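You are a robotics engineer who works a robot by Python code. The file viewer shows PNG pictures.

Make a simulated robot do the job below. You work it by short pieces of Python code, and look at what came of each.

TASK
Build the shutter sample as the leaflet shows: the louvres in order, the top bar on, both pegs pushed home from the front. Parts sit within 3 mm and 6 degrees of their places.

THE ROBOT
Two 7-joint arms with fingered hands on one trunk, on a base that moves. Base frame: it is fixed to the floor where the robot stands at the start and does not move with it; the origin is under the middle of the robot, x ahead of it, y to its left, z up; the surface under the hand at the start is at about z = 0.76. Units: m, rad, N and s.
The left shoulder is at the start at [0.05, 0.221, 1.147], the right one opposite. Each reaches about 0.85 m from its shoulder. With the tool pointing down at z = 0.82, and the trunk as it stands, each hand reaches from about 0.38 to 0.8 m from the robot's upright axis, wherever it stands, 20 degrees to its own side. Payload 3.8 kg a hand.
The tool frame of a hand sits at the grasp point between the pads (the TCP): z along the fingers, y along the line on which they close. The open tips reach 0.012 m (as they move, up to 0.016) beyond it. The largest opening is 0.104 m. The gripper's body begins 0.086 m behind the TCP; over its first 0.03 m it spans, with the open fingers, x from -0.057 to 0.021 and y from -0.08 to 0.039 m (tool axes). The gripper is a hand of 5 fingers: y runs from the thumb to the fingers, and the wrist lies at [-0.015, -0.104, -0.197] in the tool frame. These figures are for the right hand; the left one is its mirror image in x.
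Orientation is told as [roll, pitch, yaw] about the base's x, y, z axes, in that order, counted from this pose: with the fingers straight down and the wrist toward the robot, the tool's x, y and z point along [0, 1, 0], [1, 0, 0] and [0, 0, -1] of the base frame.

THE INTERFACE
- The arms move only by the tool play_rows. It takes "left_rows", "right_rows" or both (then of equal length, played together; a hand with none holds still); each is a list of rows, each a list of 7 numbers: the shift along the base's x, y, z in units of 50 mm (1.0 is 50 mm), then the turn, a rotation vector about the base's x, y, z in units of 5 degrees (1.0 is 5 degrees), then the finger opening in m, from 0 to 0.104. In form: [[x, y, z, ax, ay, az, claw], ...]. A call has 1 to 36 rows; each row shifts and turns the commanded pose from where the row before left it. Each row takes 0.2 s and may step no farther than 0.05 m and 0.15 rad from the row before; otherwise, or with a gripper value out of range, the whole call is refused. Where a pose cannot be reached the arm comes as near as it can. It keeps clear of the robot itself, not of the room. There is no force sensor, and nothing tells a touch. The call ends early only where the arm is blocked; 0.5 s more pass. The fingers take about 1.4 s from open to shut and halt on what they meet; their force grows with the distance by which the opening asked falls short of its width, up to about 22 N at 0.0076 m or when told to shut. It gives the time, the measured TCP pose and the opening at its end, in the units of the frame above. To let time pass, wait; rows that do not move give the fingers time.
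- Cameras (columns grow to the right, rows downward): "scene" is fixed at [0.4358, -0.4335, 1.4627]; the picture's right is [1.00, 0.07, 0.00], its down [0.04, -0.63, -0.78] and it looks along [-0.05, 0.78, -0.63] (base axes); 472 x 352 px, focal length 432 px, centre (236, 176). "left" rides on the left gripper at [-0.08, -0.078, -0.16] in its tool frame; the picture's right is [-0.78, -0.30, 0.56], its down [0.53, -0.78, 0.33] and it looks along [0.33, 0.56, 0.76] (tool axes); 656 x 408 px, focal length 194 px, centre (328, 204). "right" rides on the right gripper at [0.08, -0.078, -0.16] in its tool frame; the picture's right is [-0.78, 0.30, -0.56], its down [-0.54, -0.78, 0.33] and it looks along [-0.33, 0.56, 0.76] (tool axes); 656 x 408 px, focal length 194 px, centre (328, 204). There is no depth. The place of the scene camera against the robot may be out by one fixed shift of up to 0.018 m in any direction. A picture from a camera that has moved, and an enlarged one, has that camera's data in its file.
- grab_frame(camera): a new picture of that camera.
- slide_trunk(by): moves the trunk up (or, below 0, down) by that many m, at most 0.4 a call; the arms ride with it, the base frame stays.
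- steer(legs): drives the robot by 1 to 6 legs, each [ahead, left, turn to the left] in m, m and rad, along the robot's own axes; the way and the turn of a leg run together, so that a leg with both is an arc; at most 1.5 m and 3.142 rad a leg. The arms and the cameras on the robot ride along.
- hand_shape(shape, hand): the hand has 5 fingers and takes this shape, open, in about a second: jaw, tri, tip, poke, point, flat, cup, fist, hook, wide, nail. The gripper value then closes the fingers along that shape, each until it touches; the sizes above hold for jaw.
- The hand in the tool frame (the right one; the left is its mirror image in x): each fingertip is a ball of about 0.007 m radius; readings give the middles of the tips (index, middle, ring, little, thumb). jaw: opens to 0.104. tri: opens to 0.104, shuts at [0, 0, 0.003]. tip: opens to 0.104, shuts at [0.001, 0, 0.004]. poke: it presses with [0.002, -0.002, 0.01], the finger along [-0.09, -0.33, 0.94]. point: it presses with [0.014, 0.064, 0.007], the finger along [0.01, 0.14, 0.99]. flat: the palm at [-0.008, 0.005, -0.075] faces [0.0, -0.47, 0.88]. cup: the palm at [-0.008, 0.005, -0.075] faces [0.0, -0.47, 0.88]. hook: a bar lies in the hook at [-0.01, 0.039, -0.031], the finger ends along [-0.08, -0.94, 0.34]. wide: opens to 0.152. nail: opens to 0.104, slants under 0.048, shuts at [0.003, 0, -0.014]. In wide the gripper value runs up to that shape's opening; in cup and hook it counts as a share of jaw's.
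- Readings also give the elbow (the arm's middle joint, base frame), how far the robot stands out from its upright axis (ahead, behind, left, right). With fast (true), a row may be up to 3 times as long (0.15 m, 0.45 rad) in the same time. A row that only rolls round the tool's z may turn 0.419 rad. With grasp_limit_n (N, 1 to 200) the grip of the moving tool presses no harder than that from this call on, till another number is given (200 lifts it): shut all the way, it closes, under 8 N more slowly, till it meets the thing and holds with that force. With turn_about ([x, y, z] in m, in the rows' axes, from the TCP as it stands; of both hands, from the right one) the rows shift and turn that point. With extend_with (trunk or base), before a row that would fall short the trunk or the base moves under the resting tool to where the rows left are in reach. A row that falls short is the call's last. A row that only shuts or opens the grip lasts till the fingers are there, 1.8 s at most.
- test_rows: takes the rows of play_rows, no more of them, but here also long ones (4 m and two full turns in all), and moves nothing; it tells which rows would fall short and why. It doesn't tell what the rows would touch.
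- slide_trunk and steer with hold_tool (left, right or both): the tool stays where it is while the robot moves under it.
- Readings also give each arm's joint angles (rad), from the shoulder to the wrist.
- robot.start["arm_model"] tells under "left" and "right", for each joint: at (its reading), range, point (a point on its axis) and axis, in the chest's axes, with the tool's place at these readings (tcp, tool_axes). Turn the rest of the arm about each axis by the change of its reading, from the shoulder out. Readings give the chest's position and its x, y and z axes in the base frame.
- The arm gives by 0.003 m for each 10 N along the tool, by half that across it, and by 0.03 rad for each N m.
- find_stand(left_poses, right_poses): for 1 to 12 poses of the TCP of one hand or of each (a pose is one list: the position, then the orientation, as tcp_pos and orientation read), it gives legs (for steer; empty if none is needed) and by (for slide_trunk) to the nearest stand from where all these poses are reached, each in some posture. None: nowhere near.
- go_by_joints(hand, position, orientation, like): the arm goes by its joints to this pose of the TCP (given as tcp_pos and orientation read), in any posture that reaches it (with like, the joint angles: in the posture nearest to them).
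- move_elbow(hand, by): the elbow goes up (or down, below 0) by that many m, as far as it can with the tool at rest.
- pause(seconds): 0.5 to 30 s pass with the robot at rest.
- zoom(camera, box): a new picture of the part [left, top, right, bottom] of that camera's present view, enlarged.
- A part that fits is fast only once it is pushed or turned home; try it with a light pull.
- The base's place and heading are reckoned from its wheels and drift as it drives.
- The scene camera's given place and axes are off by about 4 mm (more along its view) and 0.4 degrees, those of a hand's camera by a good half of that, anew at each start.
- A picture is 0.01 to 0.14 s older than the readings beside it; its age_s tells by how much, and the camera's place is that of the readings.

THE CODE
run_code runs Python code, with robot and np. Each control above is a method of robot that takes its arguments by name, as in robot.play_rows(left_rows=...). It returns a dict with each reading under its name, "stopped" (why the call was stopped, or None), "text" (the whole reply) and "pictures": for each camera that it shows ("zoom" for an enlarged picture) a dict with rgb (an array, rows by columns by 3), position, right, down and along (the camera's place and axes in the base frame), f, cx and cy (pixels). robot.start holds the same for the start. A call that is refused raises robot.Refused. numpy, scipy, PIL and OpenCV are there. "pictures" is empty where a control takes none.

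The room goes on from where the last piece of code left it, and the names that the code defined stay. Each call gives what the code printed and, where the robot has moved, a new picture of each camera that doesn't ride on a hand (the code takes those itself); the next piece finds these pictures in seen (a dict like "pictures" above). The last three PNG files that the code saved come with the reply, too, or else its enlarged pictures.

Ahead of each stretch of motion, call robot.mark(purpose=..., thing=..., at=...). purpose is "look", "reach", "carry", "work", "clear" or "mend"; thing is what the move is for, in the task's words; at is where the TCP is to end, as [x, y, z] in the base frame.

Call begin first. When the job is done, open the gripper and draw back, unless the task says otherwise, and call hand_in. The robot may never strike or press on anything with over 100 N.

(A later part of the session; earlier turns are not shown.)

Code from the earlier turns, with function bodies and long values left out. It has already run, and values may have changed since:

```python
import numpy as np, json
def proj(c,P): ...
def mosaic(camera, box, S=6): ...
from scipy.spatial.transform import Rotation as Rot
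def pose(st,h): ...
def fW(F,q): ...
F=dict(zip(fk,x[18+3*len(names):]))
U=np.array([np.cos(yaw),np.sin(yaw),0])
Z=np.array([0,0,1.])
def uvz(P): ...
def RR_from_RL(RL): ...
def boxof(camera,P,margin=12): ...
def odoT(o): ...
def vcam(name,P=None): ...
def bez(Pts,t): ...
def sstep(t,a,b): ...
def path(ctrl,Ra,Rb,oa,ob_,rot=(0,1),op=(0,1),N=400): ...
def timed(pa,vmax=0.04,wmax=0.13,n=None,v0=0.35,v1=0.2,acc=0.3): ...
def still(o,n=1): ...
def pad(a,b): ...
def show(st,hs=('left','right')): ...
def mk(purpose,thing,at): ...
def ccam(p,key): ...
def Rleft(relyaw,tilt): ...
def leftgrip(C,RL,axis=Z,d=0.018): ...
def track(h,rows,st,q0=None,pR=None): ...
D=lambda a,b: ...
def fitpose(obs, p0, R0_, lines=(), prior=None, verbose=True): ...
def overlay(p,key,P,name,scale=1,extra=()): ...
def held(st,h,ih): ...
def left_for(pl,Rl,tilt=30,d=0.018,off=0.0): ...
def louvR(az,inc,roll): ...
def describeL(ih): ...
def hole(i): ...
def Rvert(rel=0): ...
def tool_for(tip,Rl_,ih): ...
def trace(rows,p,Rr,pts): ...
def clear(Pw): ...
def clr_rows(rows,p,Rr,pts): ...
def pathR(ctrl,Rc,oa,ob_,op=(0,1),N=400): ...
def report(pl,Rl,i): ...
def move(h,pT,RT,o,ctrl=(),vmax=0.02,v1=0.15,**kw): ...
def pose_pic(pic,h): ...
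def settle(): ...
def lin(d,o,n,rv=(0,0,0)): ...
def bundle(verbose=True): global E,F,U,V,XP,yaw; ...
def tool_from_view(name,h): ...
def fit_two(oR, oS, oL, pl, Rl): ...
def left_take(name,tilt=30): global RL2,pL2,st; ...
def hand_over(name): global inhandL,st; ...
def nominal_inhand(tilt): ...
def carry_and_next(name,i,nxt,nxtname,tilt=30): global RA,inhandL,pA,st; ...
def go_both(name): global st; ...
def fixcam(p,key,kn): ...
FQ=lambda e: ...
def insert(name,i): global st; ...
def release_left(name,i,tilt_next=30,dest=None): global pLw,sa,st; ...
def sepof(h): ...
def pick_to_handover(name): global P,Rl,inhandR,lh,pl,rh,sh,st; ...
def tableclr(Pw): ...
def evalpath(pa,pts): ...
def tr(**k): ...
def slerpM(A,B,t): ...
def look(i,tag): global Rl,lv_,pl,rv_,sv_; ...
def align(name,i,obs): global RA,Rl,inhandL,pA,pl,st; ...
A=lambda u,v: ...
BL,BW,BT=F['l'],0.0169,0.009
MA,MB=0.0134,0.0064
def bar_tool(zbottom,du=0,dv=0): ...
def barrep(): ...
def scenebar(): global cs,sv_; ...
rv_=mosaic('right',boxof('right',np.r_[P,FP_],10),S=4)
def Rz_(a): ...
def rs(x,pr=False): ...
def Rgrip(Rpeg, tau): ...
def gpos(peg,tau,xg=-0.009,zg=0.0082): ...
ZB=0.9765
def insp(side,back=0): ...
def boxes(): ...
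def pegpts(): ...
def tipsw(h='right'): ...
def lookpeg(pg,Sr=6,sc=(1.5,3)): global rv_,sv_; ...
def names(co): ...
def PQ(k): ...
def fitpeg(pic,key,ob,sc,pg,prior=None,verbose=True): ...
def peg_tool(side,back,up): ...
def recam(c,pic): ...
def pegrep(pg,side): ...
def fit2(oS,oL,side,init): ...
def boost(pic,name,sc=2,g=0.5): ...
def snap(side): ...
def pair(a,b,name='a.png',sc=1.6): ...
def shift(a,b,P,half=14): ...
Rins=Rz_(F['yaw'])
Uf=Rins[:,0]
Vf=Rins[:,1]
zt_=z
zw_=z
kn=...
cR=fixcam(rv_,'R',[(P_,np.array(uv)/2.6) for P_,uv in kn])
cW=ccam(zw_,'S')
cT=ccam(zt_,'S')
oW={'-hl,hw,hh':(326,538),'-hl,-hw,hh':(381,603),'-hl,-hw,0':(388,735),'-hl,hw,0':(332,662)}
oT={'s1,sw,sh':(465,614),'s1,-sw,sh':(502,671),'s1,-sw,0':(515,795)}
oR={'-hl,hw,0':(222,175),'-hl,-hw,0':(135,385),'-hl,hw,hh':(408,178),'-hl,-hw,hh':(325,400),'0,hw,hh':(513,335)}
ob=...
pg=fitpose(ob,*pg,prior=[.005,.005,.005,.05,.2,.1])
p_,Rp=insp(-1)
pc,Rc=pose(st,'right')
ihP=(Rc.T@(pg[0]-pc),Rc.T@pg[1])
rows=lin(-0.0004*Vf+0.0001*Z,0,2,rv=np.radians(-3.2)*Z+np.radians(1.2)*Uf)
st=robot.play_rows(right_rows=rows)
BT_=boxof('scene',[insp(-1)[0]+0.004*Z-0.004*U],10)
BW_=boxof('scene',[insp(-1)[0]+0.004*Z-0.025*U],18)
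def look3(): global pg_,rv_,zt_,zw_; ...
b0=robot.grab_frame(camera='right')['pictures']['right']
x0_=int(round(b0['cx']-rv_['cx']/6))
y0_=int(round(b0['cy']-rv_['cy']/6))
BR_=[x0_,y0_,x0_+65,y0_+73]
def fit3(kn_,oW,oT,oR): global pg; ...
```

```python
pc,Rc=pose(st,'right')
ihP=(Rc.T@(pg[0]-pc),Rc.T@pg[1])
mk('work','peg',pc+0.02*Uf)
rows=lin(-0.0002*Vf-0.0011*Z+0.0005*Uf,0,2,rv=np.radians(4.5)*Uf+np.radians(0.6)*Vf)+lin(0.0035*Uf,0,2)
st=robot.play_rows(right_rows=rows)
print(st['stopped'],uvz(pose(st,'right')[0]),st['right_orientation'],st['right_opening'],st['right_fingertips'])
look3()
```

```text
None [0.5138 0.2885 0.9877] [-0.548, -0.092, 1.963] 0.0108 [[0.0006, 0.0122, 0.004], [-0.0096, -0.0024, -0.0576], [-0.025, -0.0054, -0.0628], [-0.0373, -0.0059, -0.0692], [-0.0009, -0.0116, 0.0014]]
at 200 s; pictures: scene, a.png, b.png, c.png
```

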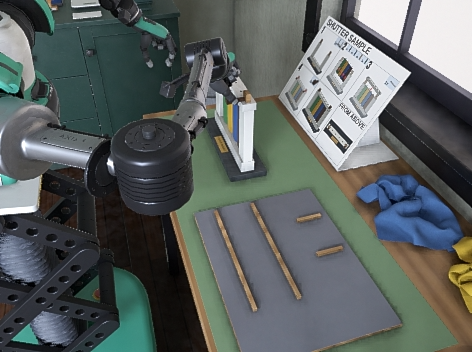

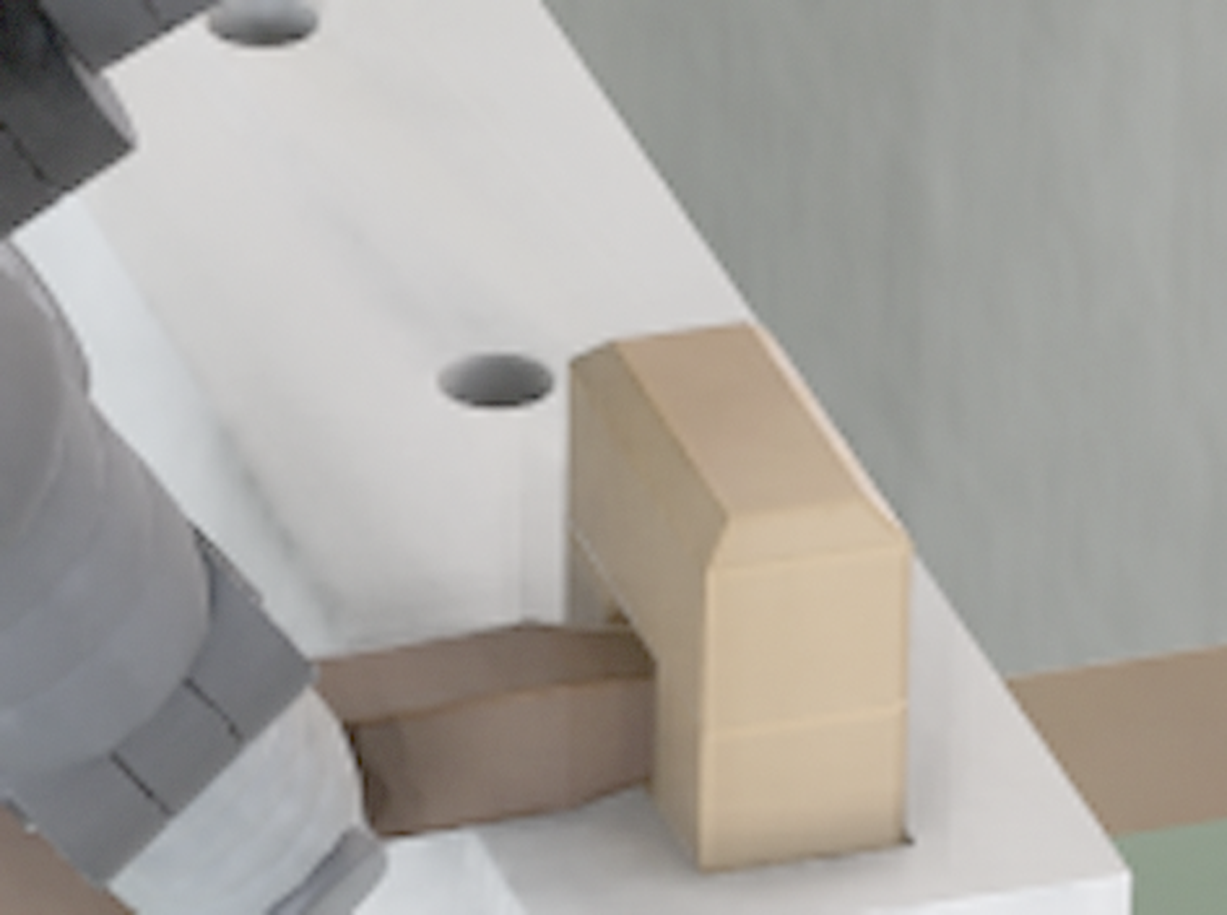

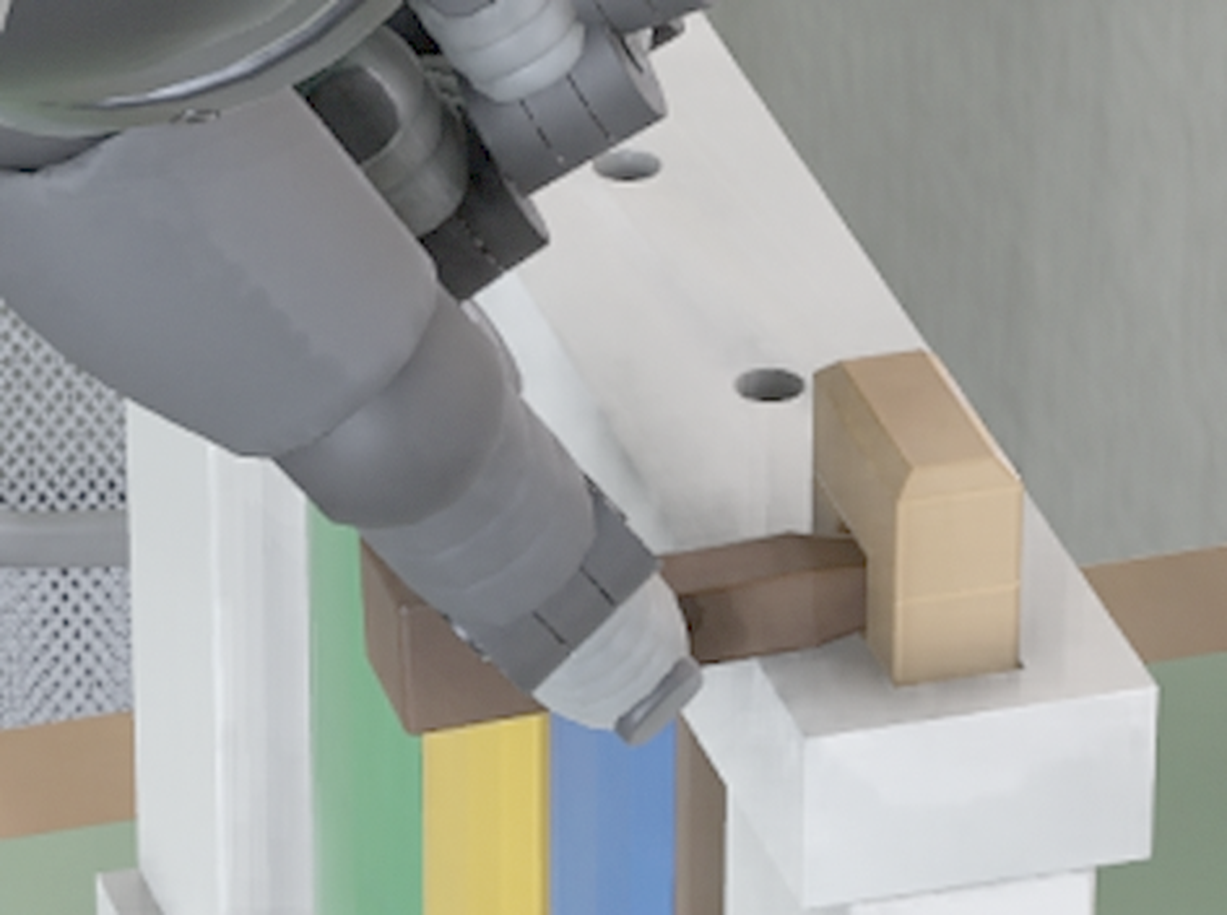

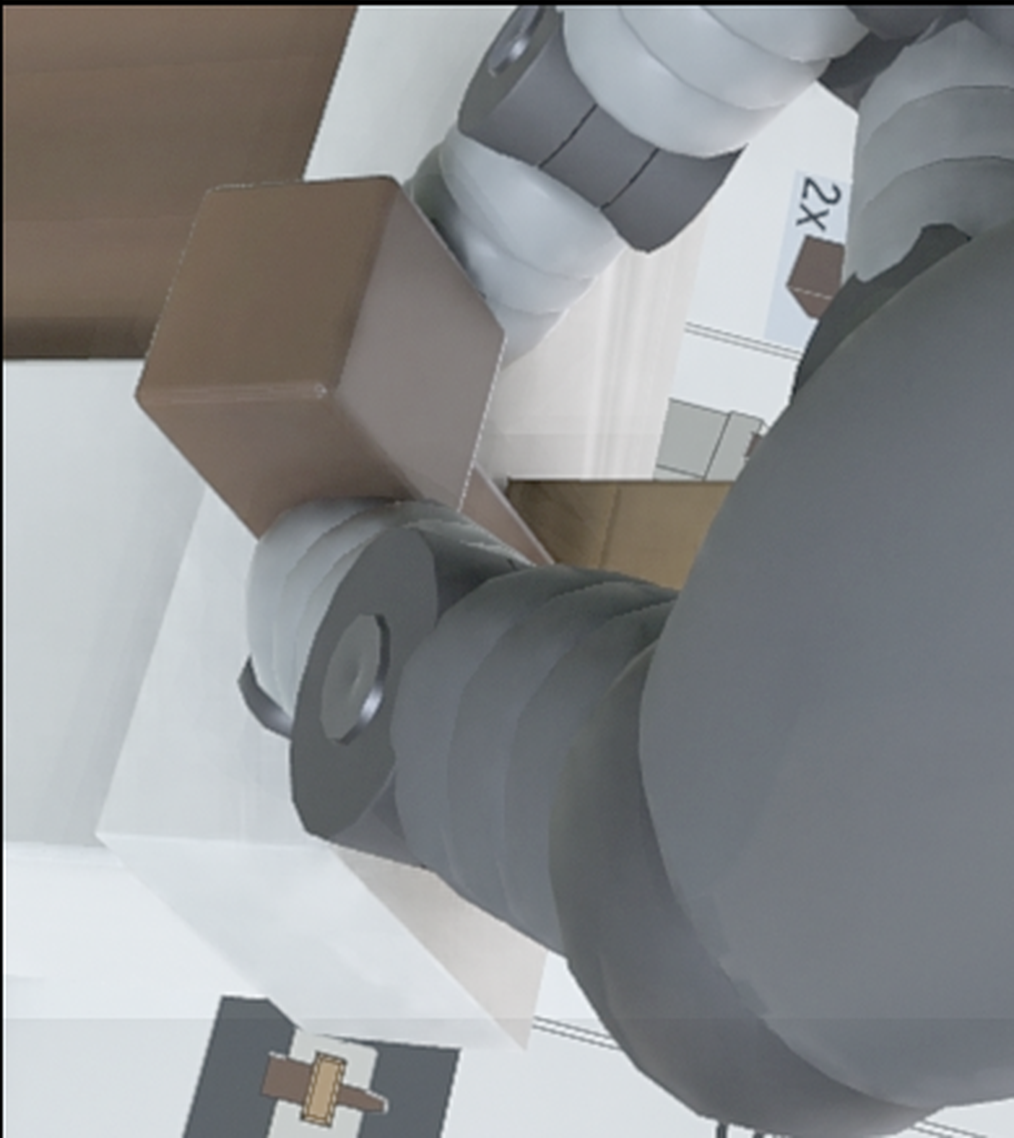

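```python
fit3({'a':(330,846),'b':(94,834),'c':(527,1051),'e':(508,478),'f':(617,481)},
 {'-hl,hw,hh':(360,535),'-hl,-hw,hh':(404,606),'-hl,-hw,0':(411,736),'-hl,hw,0':(366,660)},
 {'s1,sw,sh':(528,622),'s1,-sw,sh':(563,683),'s1,-sw,0':(572,806)},
 {'-hl,hw,0':(208,187),'-hl,-hw,0':(132,398),'-hl,hw,hh':(393,175),'-hl,-hw,hh':(323,398),'0,hw,hh':(504,331)})
```

```text
cam R [ 0.0007 -0.0006 -0.0005  0.0001  0.0002  0.0006] [ 1.3  0.5 -1.  -1.1  0.2  0.5  1.  -1.7 -1.3  1.8]
res [-0.6 -0.2 -0.4  1.3 -0.1 -0.6  0.1 -0.8 -0.2  0.9  0.9  1.2  0.  -1.6  0.3  0.2  1.1  1.2 -0.9 -0.5  0.2 -0.4 -0.2 -0.6] sd [0.0001 0.0004 0.0002 0.0133 0.0092 0.0112]
origin [-27.9  -0.3  -0.1] tip [ 5.  -0.5  1.3] turn [-1.5 -2.5 -0.4]
s1,-sw,0 [-5.  -4.4  1. ]
s1,sw,0 [-4.9  3.6  0.8]
s1,-sw,sh [-5.3 -4.2  7.8]
s1,sw,sh [-5.2  3.7  7.6]
s2,0,.0035 [ 4.8 -0.4  4.8]
tips in peg [[  1.3  11.7   9. ]
 [  2.  -12.2   9.1]]
at 200 s; pictures: none, as the robot has not moved
```

```python
rows=lin(0.0003*Vf+0.0007*Z+0.0015*Uf,0,1,rv=np.radians(1.2)*Vf+np.radians(0.6)*Uf)+lin(0.0045*Uf,0,3)
st=robot.play_rows(right_rows=rows)
print(st['stopped'],uvz(pose(st,'right')[0]),st['right_orientation'],st['right_opening'],st['right_fingertips'])
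look3()
```

```text
None [0.5192 0.2905 0.9891] [-0.531, -0.098, 1.961] 0.0103 [[0.0006, 0.0122, 0.004], [-0.0096, -0.0024, -0.0576], [-0.025, -0.0054, -0.0628], [-0.0373, -0.0059, -0.0692], [-0.0007, -0.012, 0.0028]]
at 201 s; pictures: scene, a.png, b.png, c.png
```

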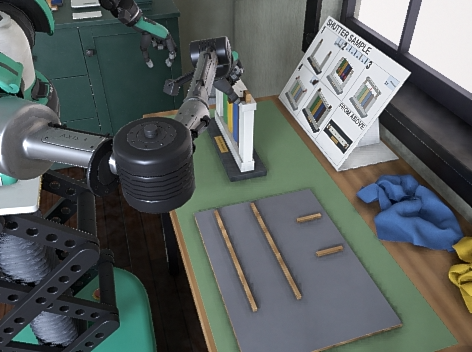

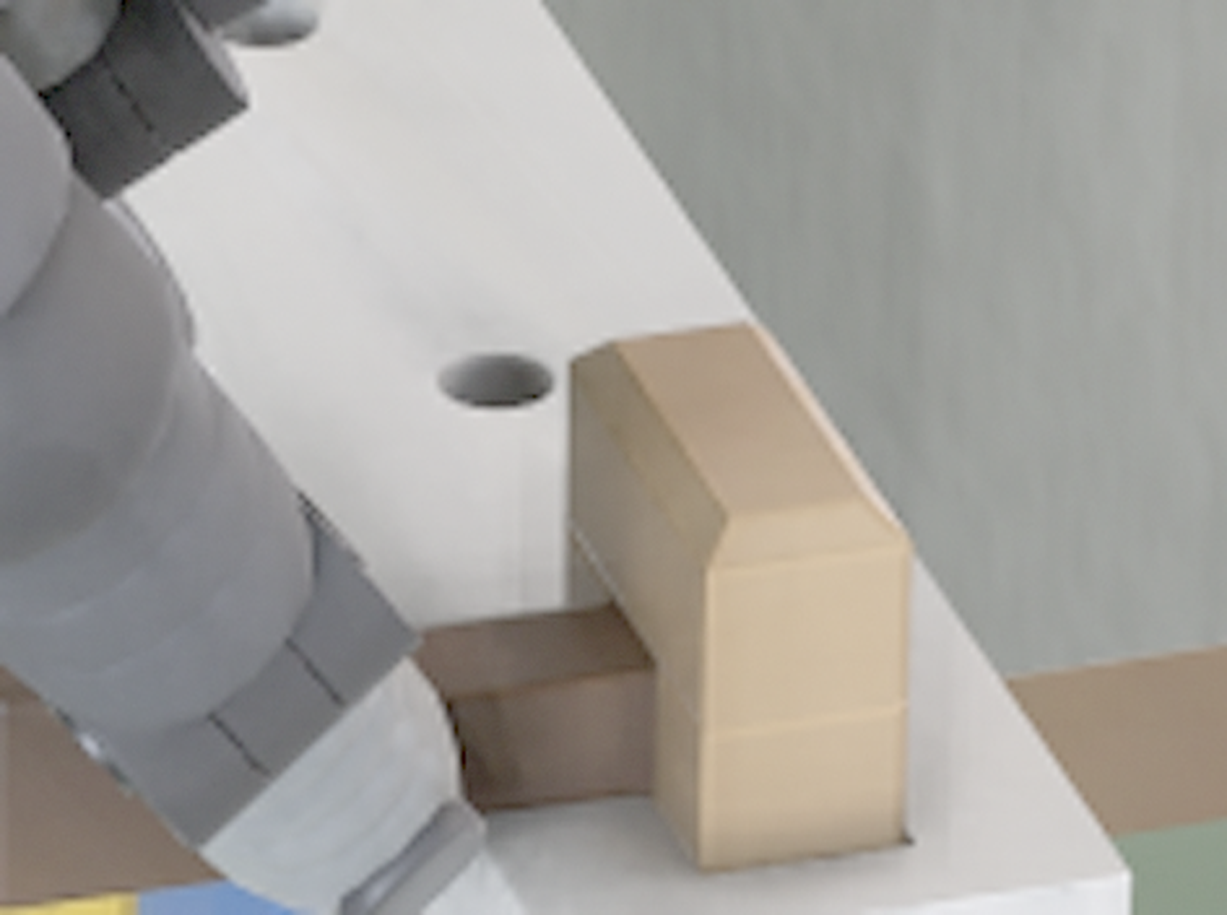

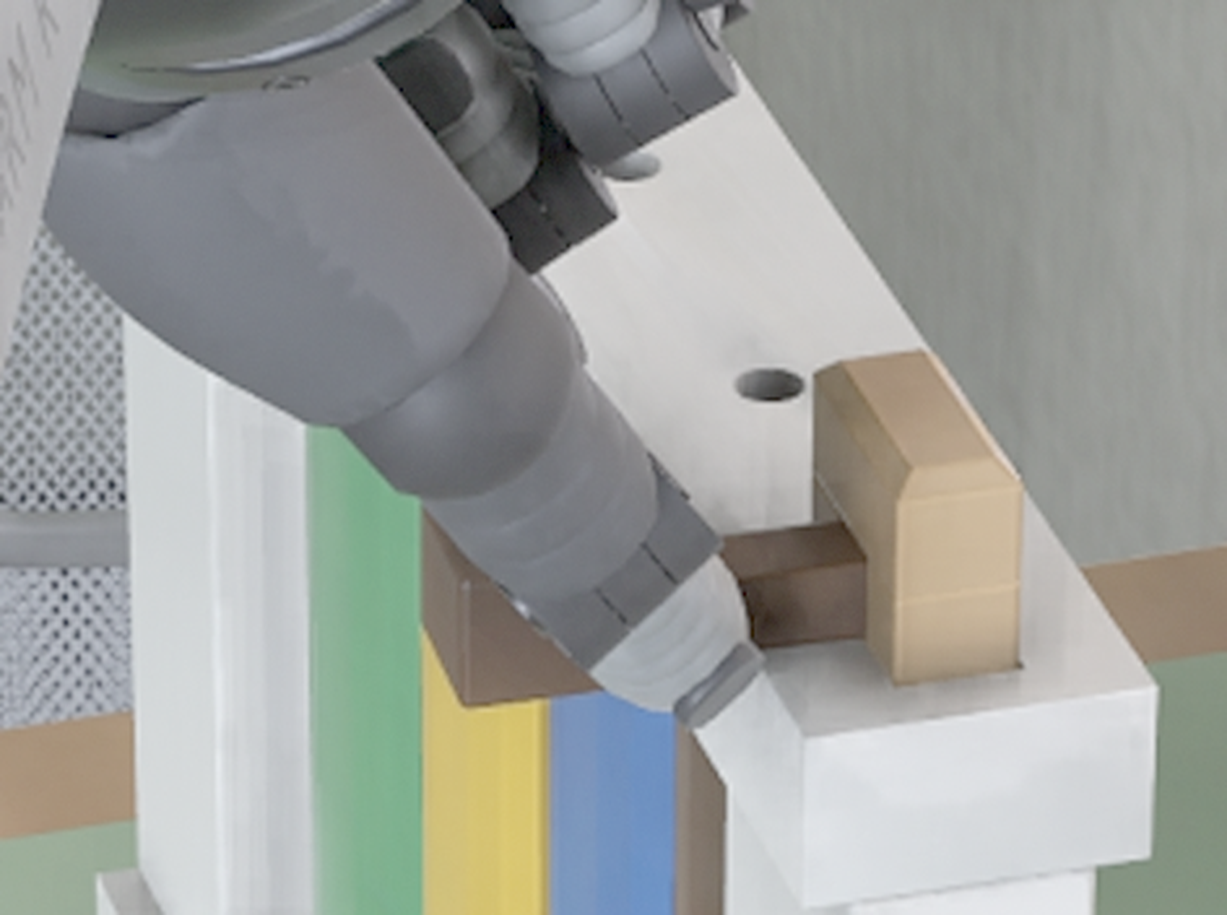

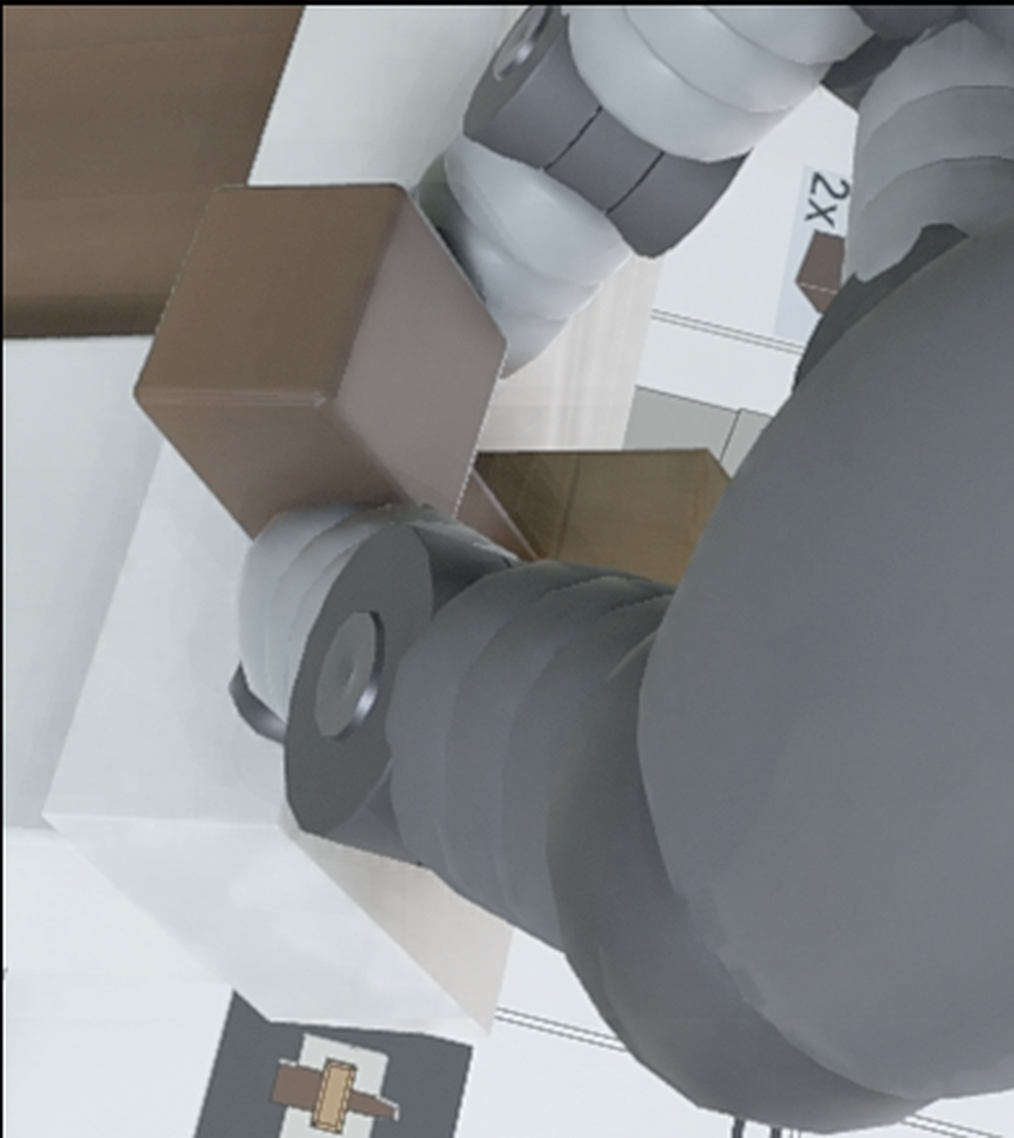

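```python
st=robot.play_rows(right_rows=lin(0.011*Uf,0,4))
print(st['stopped'],uvz(pose(st,'right')[0]),st['right_orientation'],st['right_opening'],st['right_fingertips'])
BT_=boxof('scene',[insp(-1)[0]+0.004*Z+0.002*U],14)
look3()
```

```text
None [0.5299 0.2893 0.9891] [-0.531, -0.098, 1.961] 0.0104 [[0.0006, 0.0122, 0.004], [-0.0089, -0.0029, -0.0579], [-0.0251, -0.005, -0.065], [-0.0375, -0.006, -0.0699], [0.0015, -0.0111, 0.0017]]
at 203 s; pictures: scene, a.png, b.png, c.png
```

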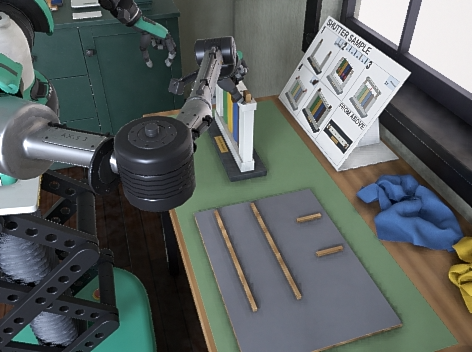

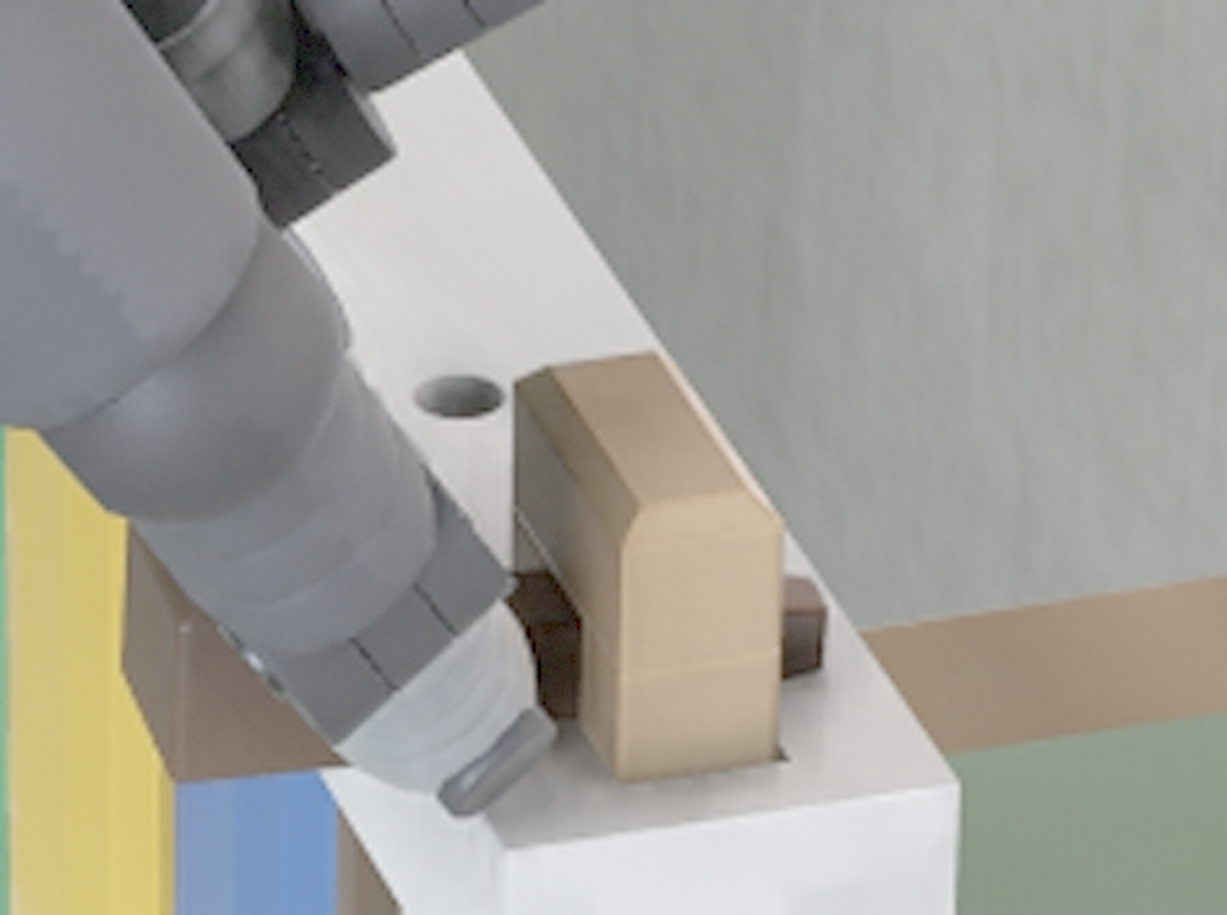

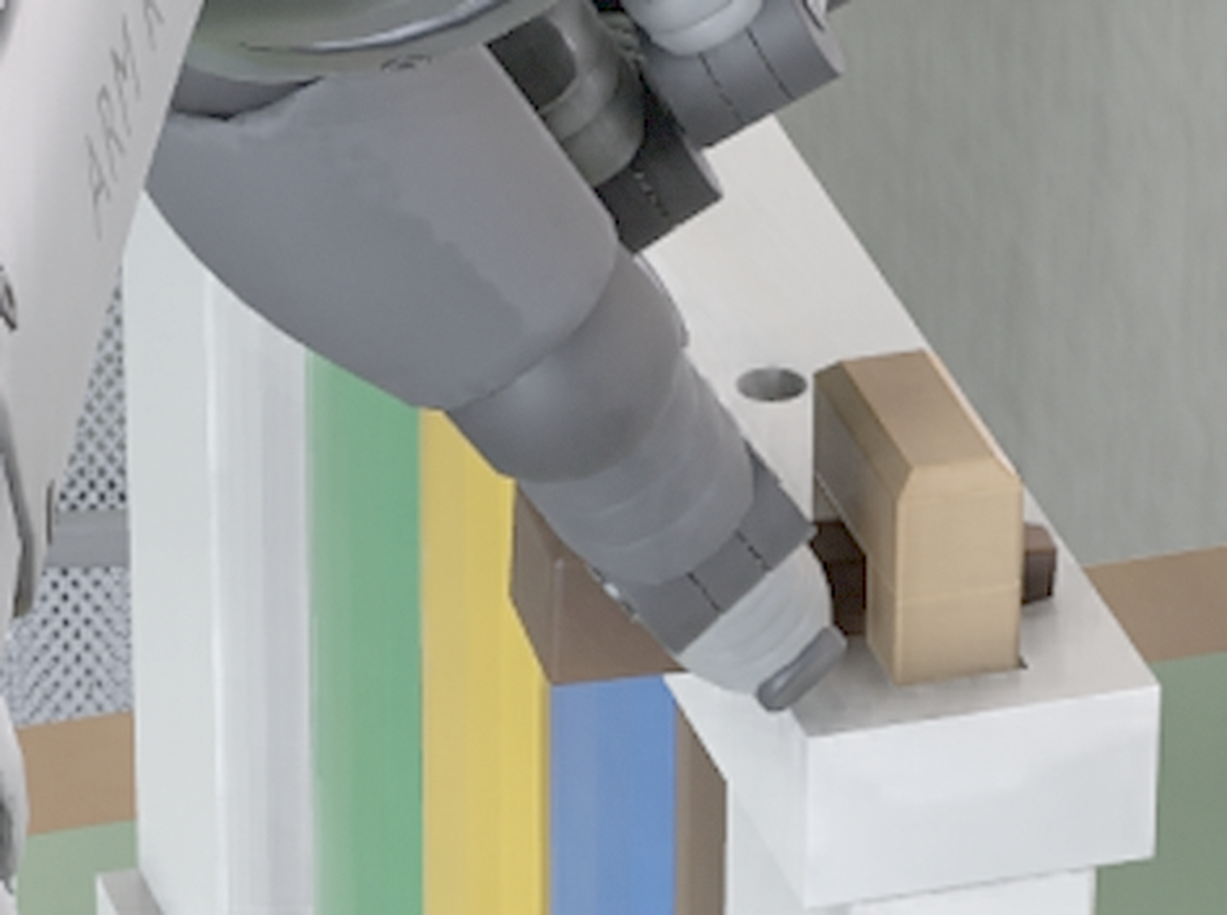

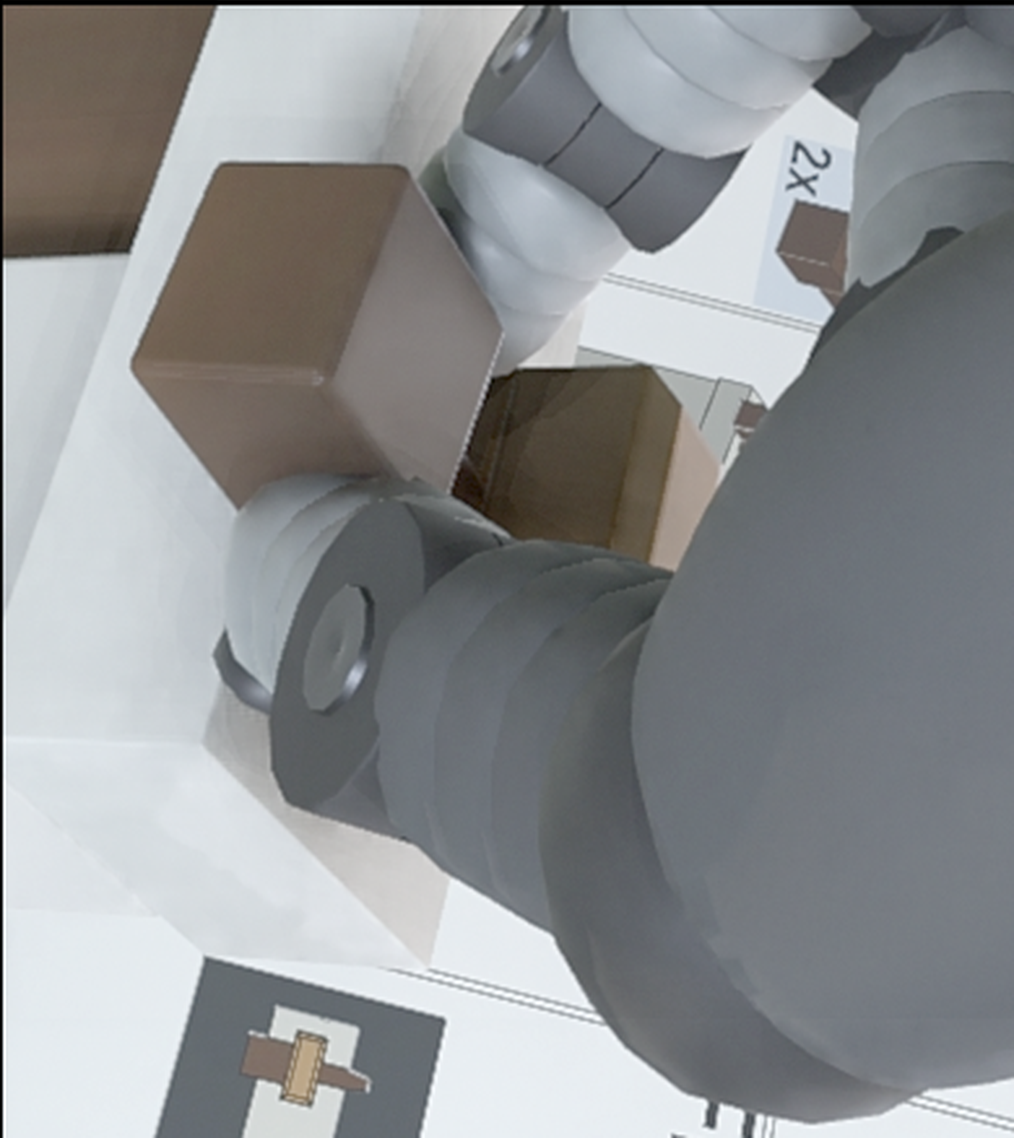

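```python
pc,Rc=pose(st,'right')
mk('mend','peg',pc-0.012*Uf)
rv=Rot.from_matrix(Rgrip(Rins,30)@Rc.T).as_rotvec(); print(np.degrees(rv@Rins))
rows=still(0.026,1)+lin(-0.0135*Uf+0.0006*Z,0.026,3,rv=rv)
st=robot.play_rows(right_rows=rows)
print(st['stopped'],uvz(pose(st,'right')[0]),st['right_orientation'],st['right_opening'],st['right_fingertips'])
look3(); print((tipsw()-insp(-1)[0])@Rins*1000)
```

```text
[-5.6198  0.3554 -1.3718]
None [0.5177 0.2901 0.9878] [-0.523, -0.008, 1.936] 0.0264 [[0.0006, 0.0201, 0.004], [-0.009, -0.0041, -0.0483], [-0.0257, -0.0066, -0.0561], [-0.0358, -0.0078, -0.0619], [0.0, -0.021, 0.0035]]
[[-22.8207  20.9371   7.6959]
 [-22.5784 -20.1676   8.1   ]]
at 205 s; pictures: scene, a.png, b.png, c.png
```

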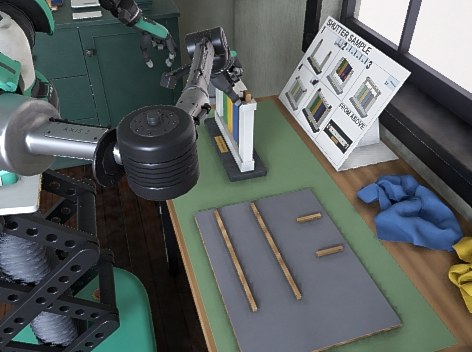

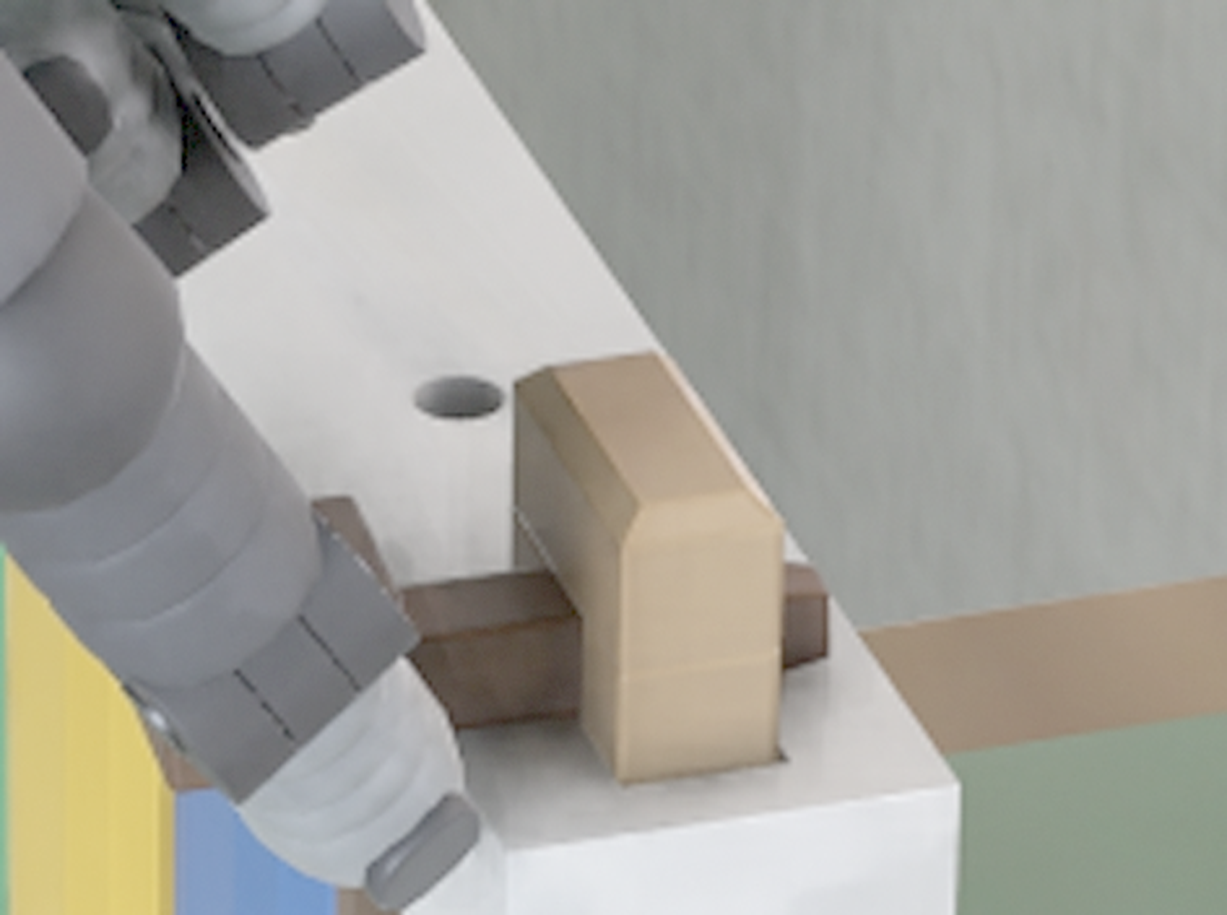

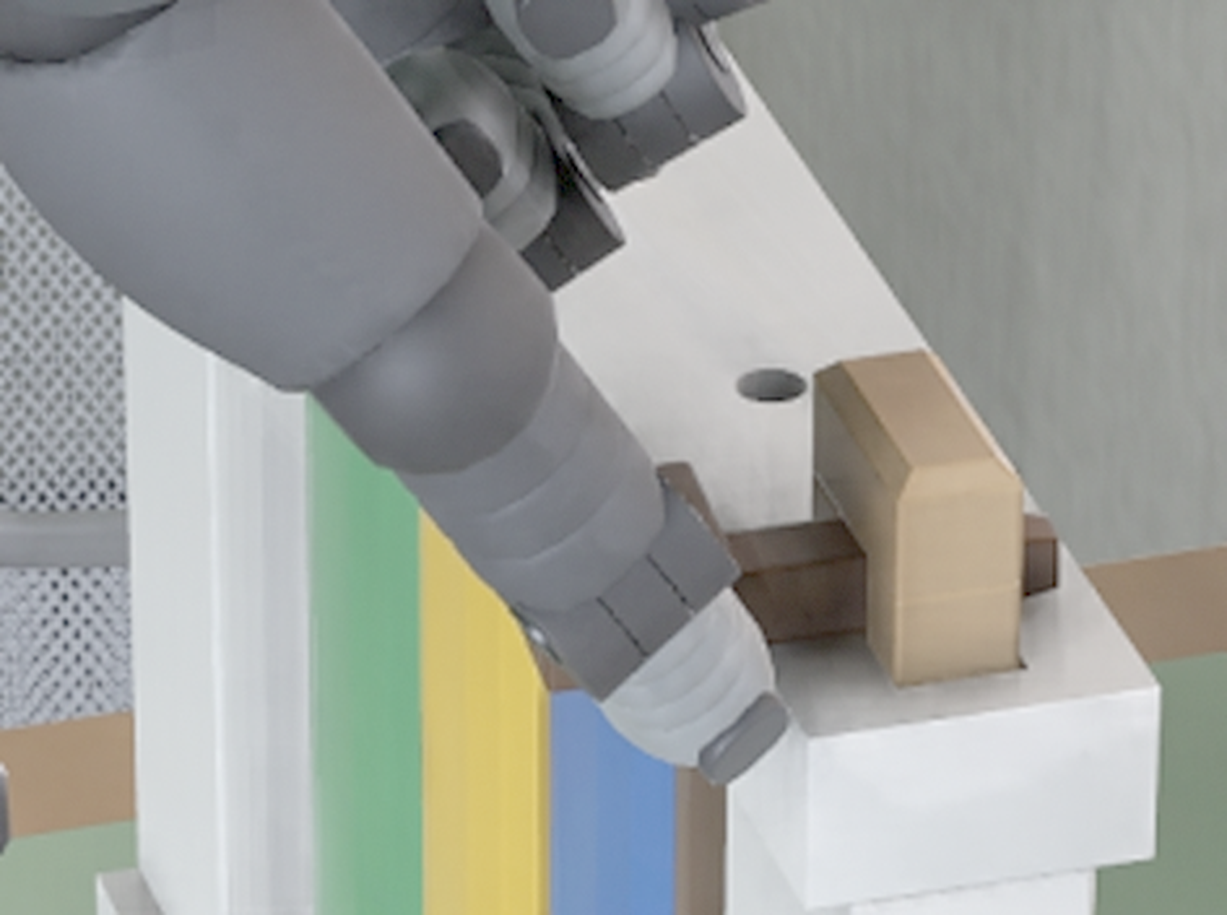

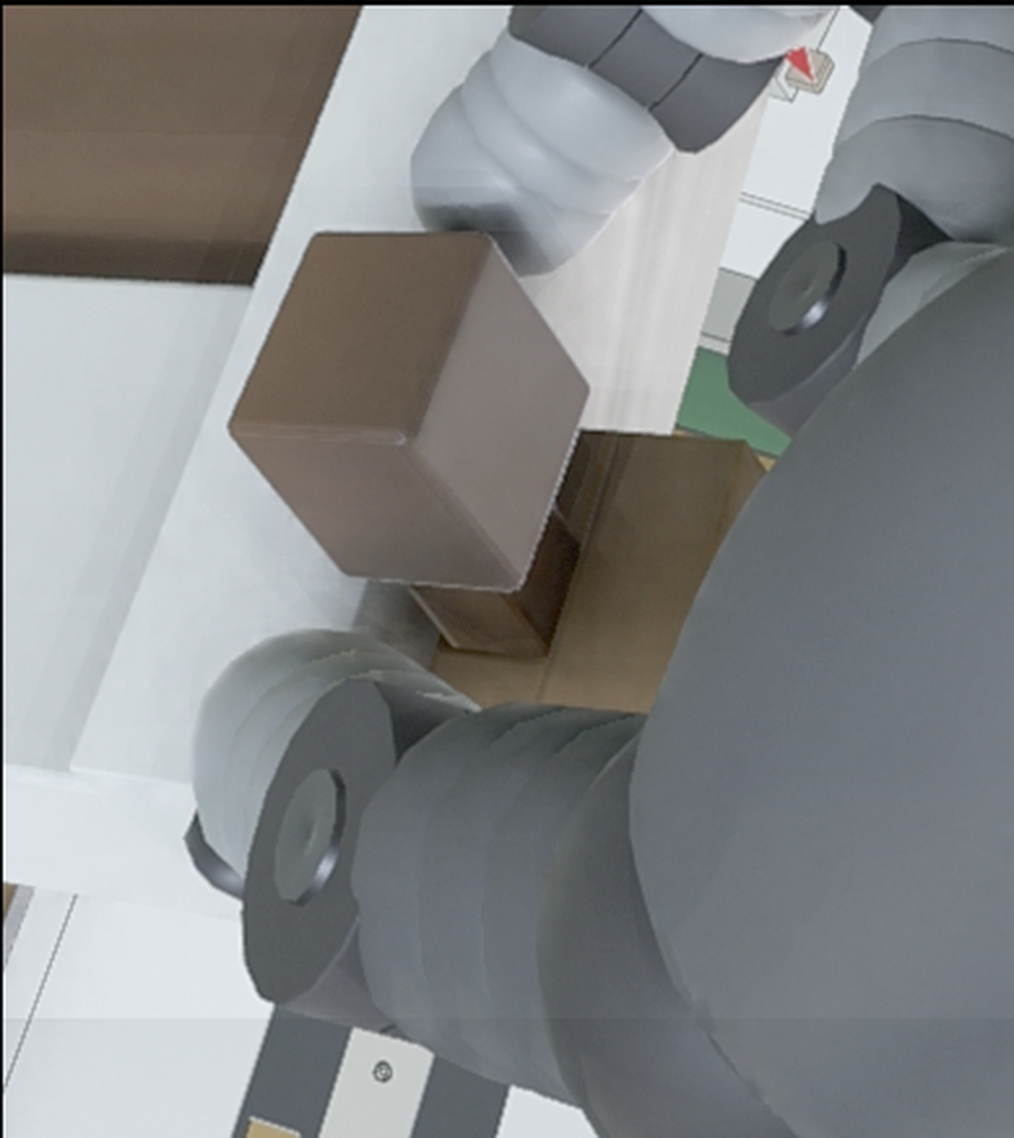

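```python
cT=ccam(zt_,'S')
ob=[(cT,PQ(k),np.array(uv)/2.6,1.5) for k,uv in {'s2,-.0023,.0059':(828,594),'s2,-.0023,.0011':(828,655),'s2,.0023,.0059':(814,567),'-hl,-hw,0':(174,791),'0,hw,hh':(352,496)}.items()]
pg=fitpose(ob,insp(-1)[0]-0.014*Uf,Rins,prior=[.003,.003,.001,.03,.05,.03]); pegrep(pg,-1)
pg=fitpose(ob+[(dict(cT),PQ('0,0,0'),proj(cT,insp(-1)[0]-0.0138*Uf),1e3)],pg[0]-Vf*((pg[0]-insp(-1)[0])@Vf),Rins,prior=[1e-2,1e-2,.001,.03,.05,.03],verbose=False)
gap=-((pg[0]-insp(-1)[0])@Uf)+0.32*((pg[0]-insp(-1)[0])@Vf); print('gap',gap)
assert 0.012<gap<0.016
z0=snap(-1)
pc,Rc=pose(st,'right'); mk('work','peg',pc+gap*Uf+0.0018*Z)
rows=lin(0.0014*Z,0.026,1)+still(0,1)+lin(0.004*Uf+0.0006*Z,0,1)+lin((gap-0.006)*Uf,0,2)+lin(0.004*Uf,0,2)+still(0,1)
st=robot.play_rows(right_rows=rows,grasp_limit_n=5)
print(st['stopped'],uvz(pose(st,'right')[0]),st['right_orientation'],st['right_opening'],st['right_fingertips'])
look3(); print((tipsw()-insp(-1)[0])@Rins*1000)
z1=snap(-1); print('tenon',shift(z0,z1,fW(F,[0.005,-F['s'],0.997])))
```

```text
res [ 0.3  0.4 -0.2 -0.1 -0.7 -0.5  0.4 -0.5  0.2  0.9] sd [0.0002 0.0016 0.0008 0.0234 0.0141 0.0151]
origin [-13.5   1.5   0.6] tip [19.4  0.3  0.6] turn [ 0.6 -0.  -2. ]
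gap 0.013970417678179487
None [0.5327 0.2888 0.9902] [-0.52, -0.008, 1.937] 0.0101 [[0.0004, 0.0124, 0.004], [-0.008, -0.0031, -0.057], [-0.0252, -0.0064, -0.0641], [-0.0363, -0.0069, -0.0687], [0.0011, -0.0125, 0.0035]]
[[ -7.655   12.195   10.1293]
 [ -8.5029 -12.7052  10.0162]]
tenon (0.48, 0.6, 0.98)
at 207 s; pictures: scene, a.png, b.png, c.png
```

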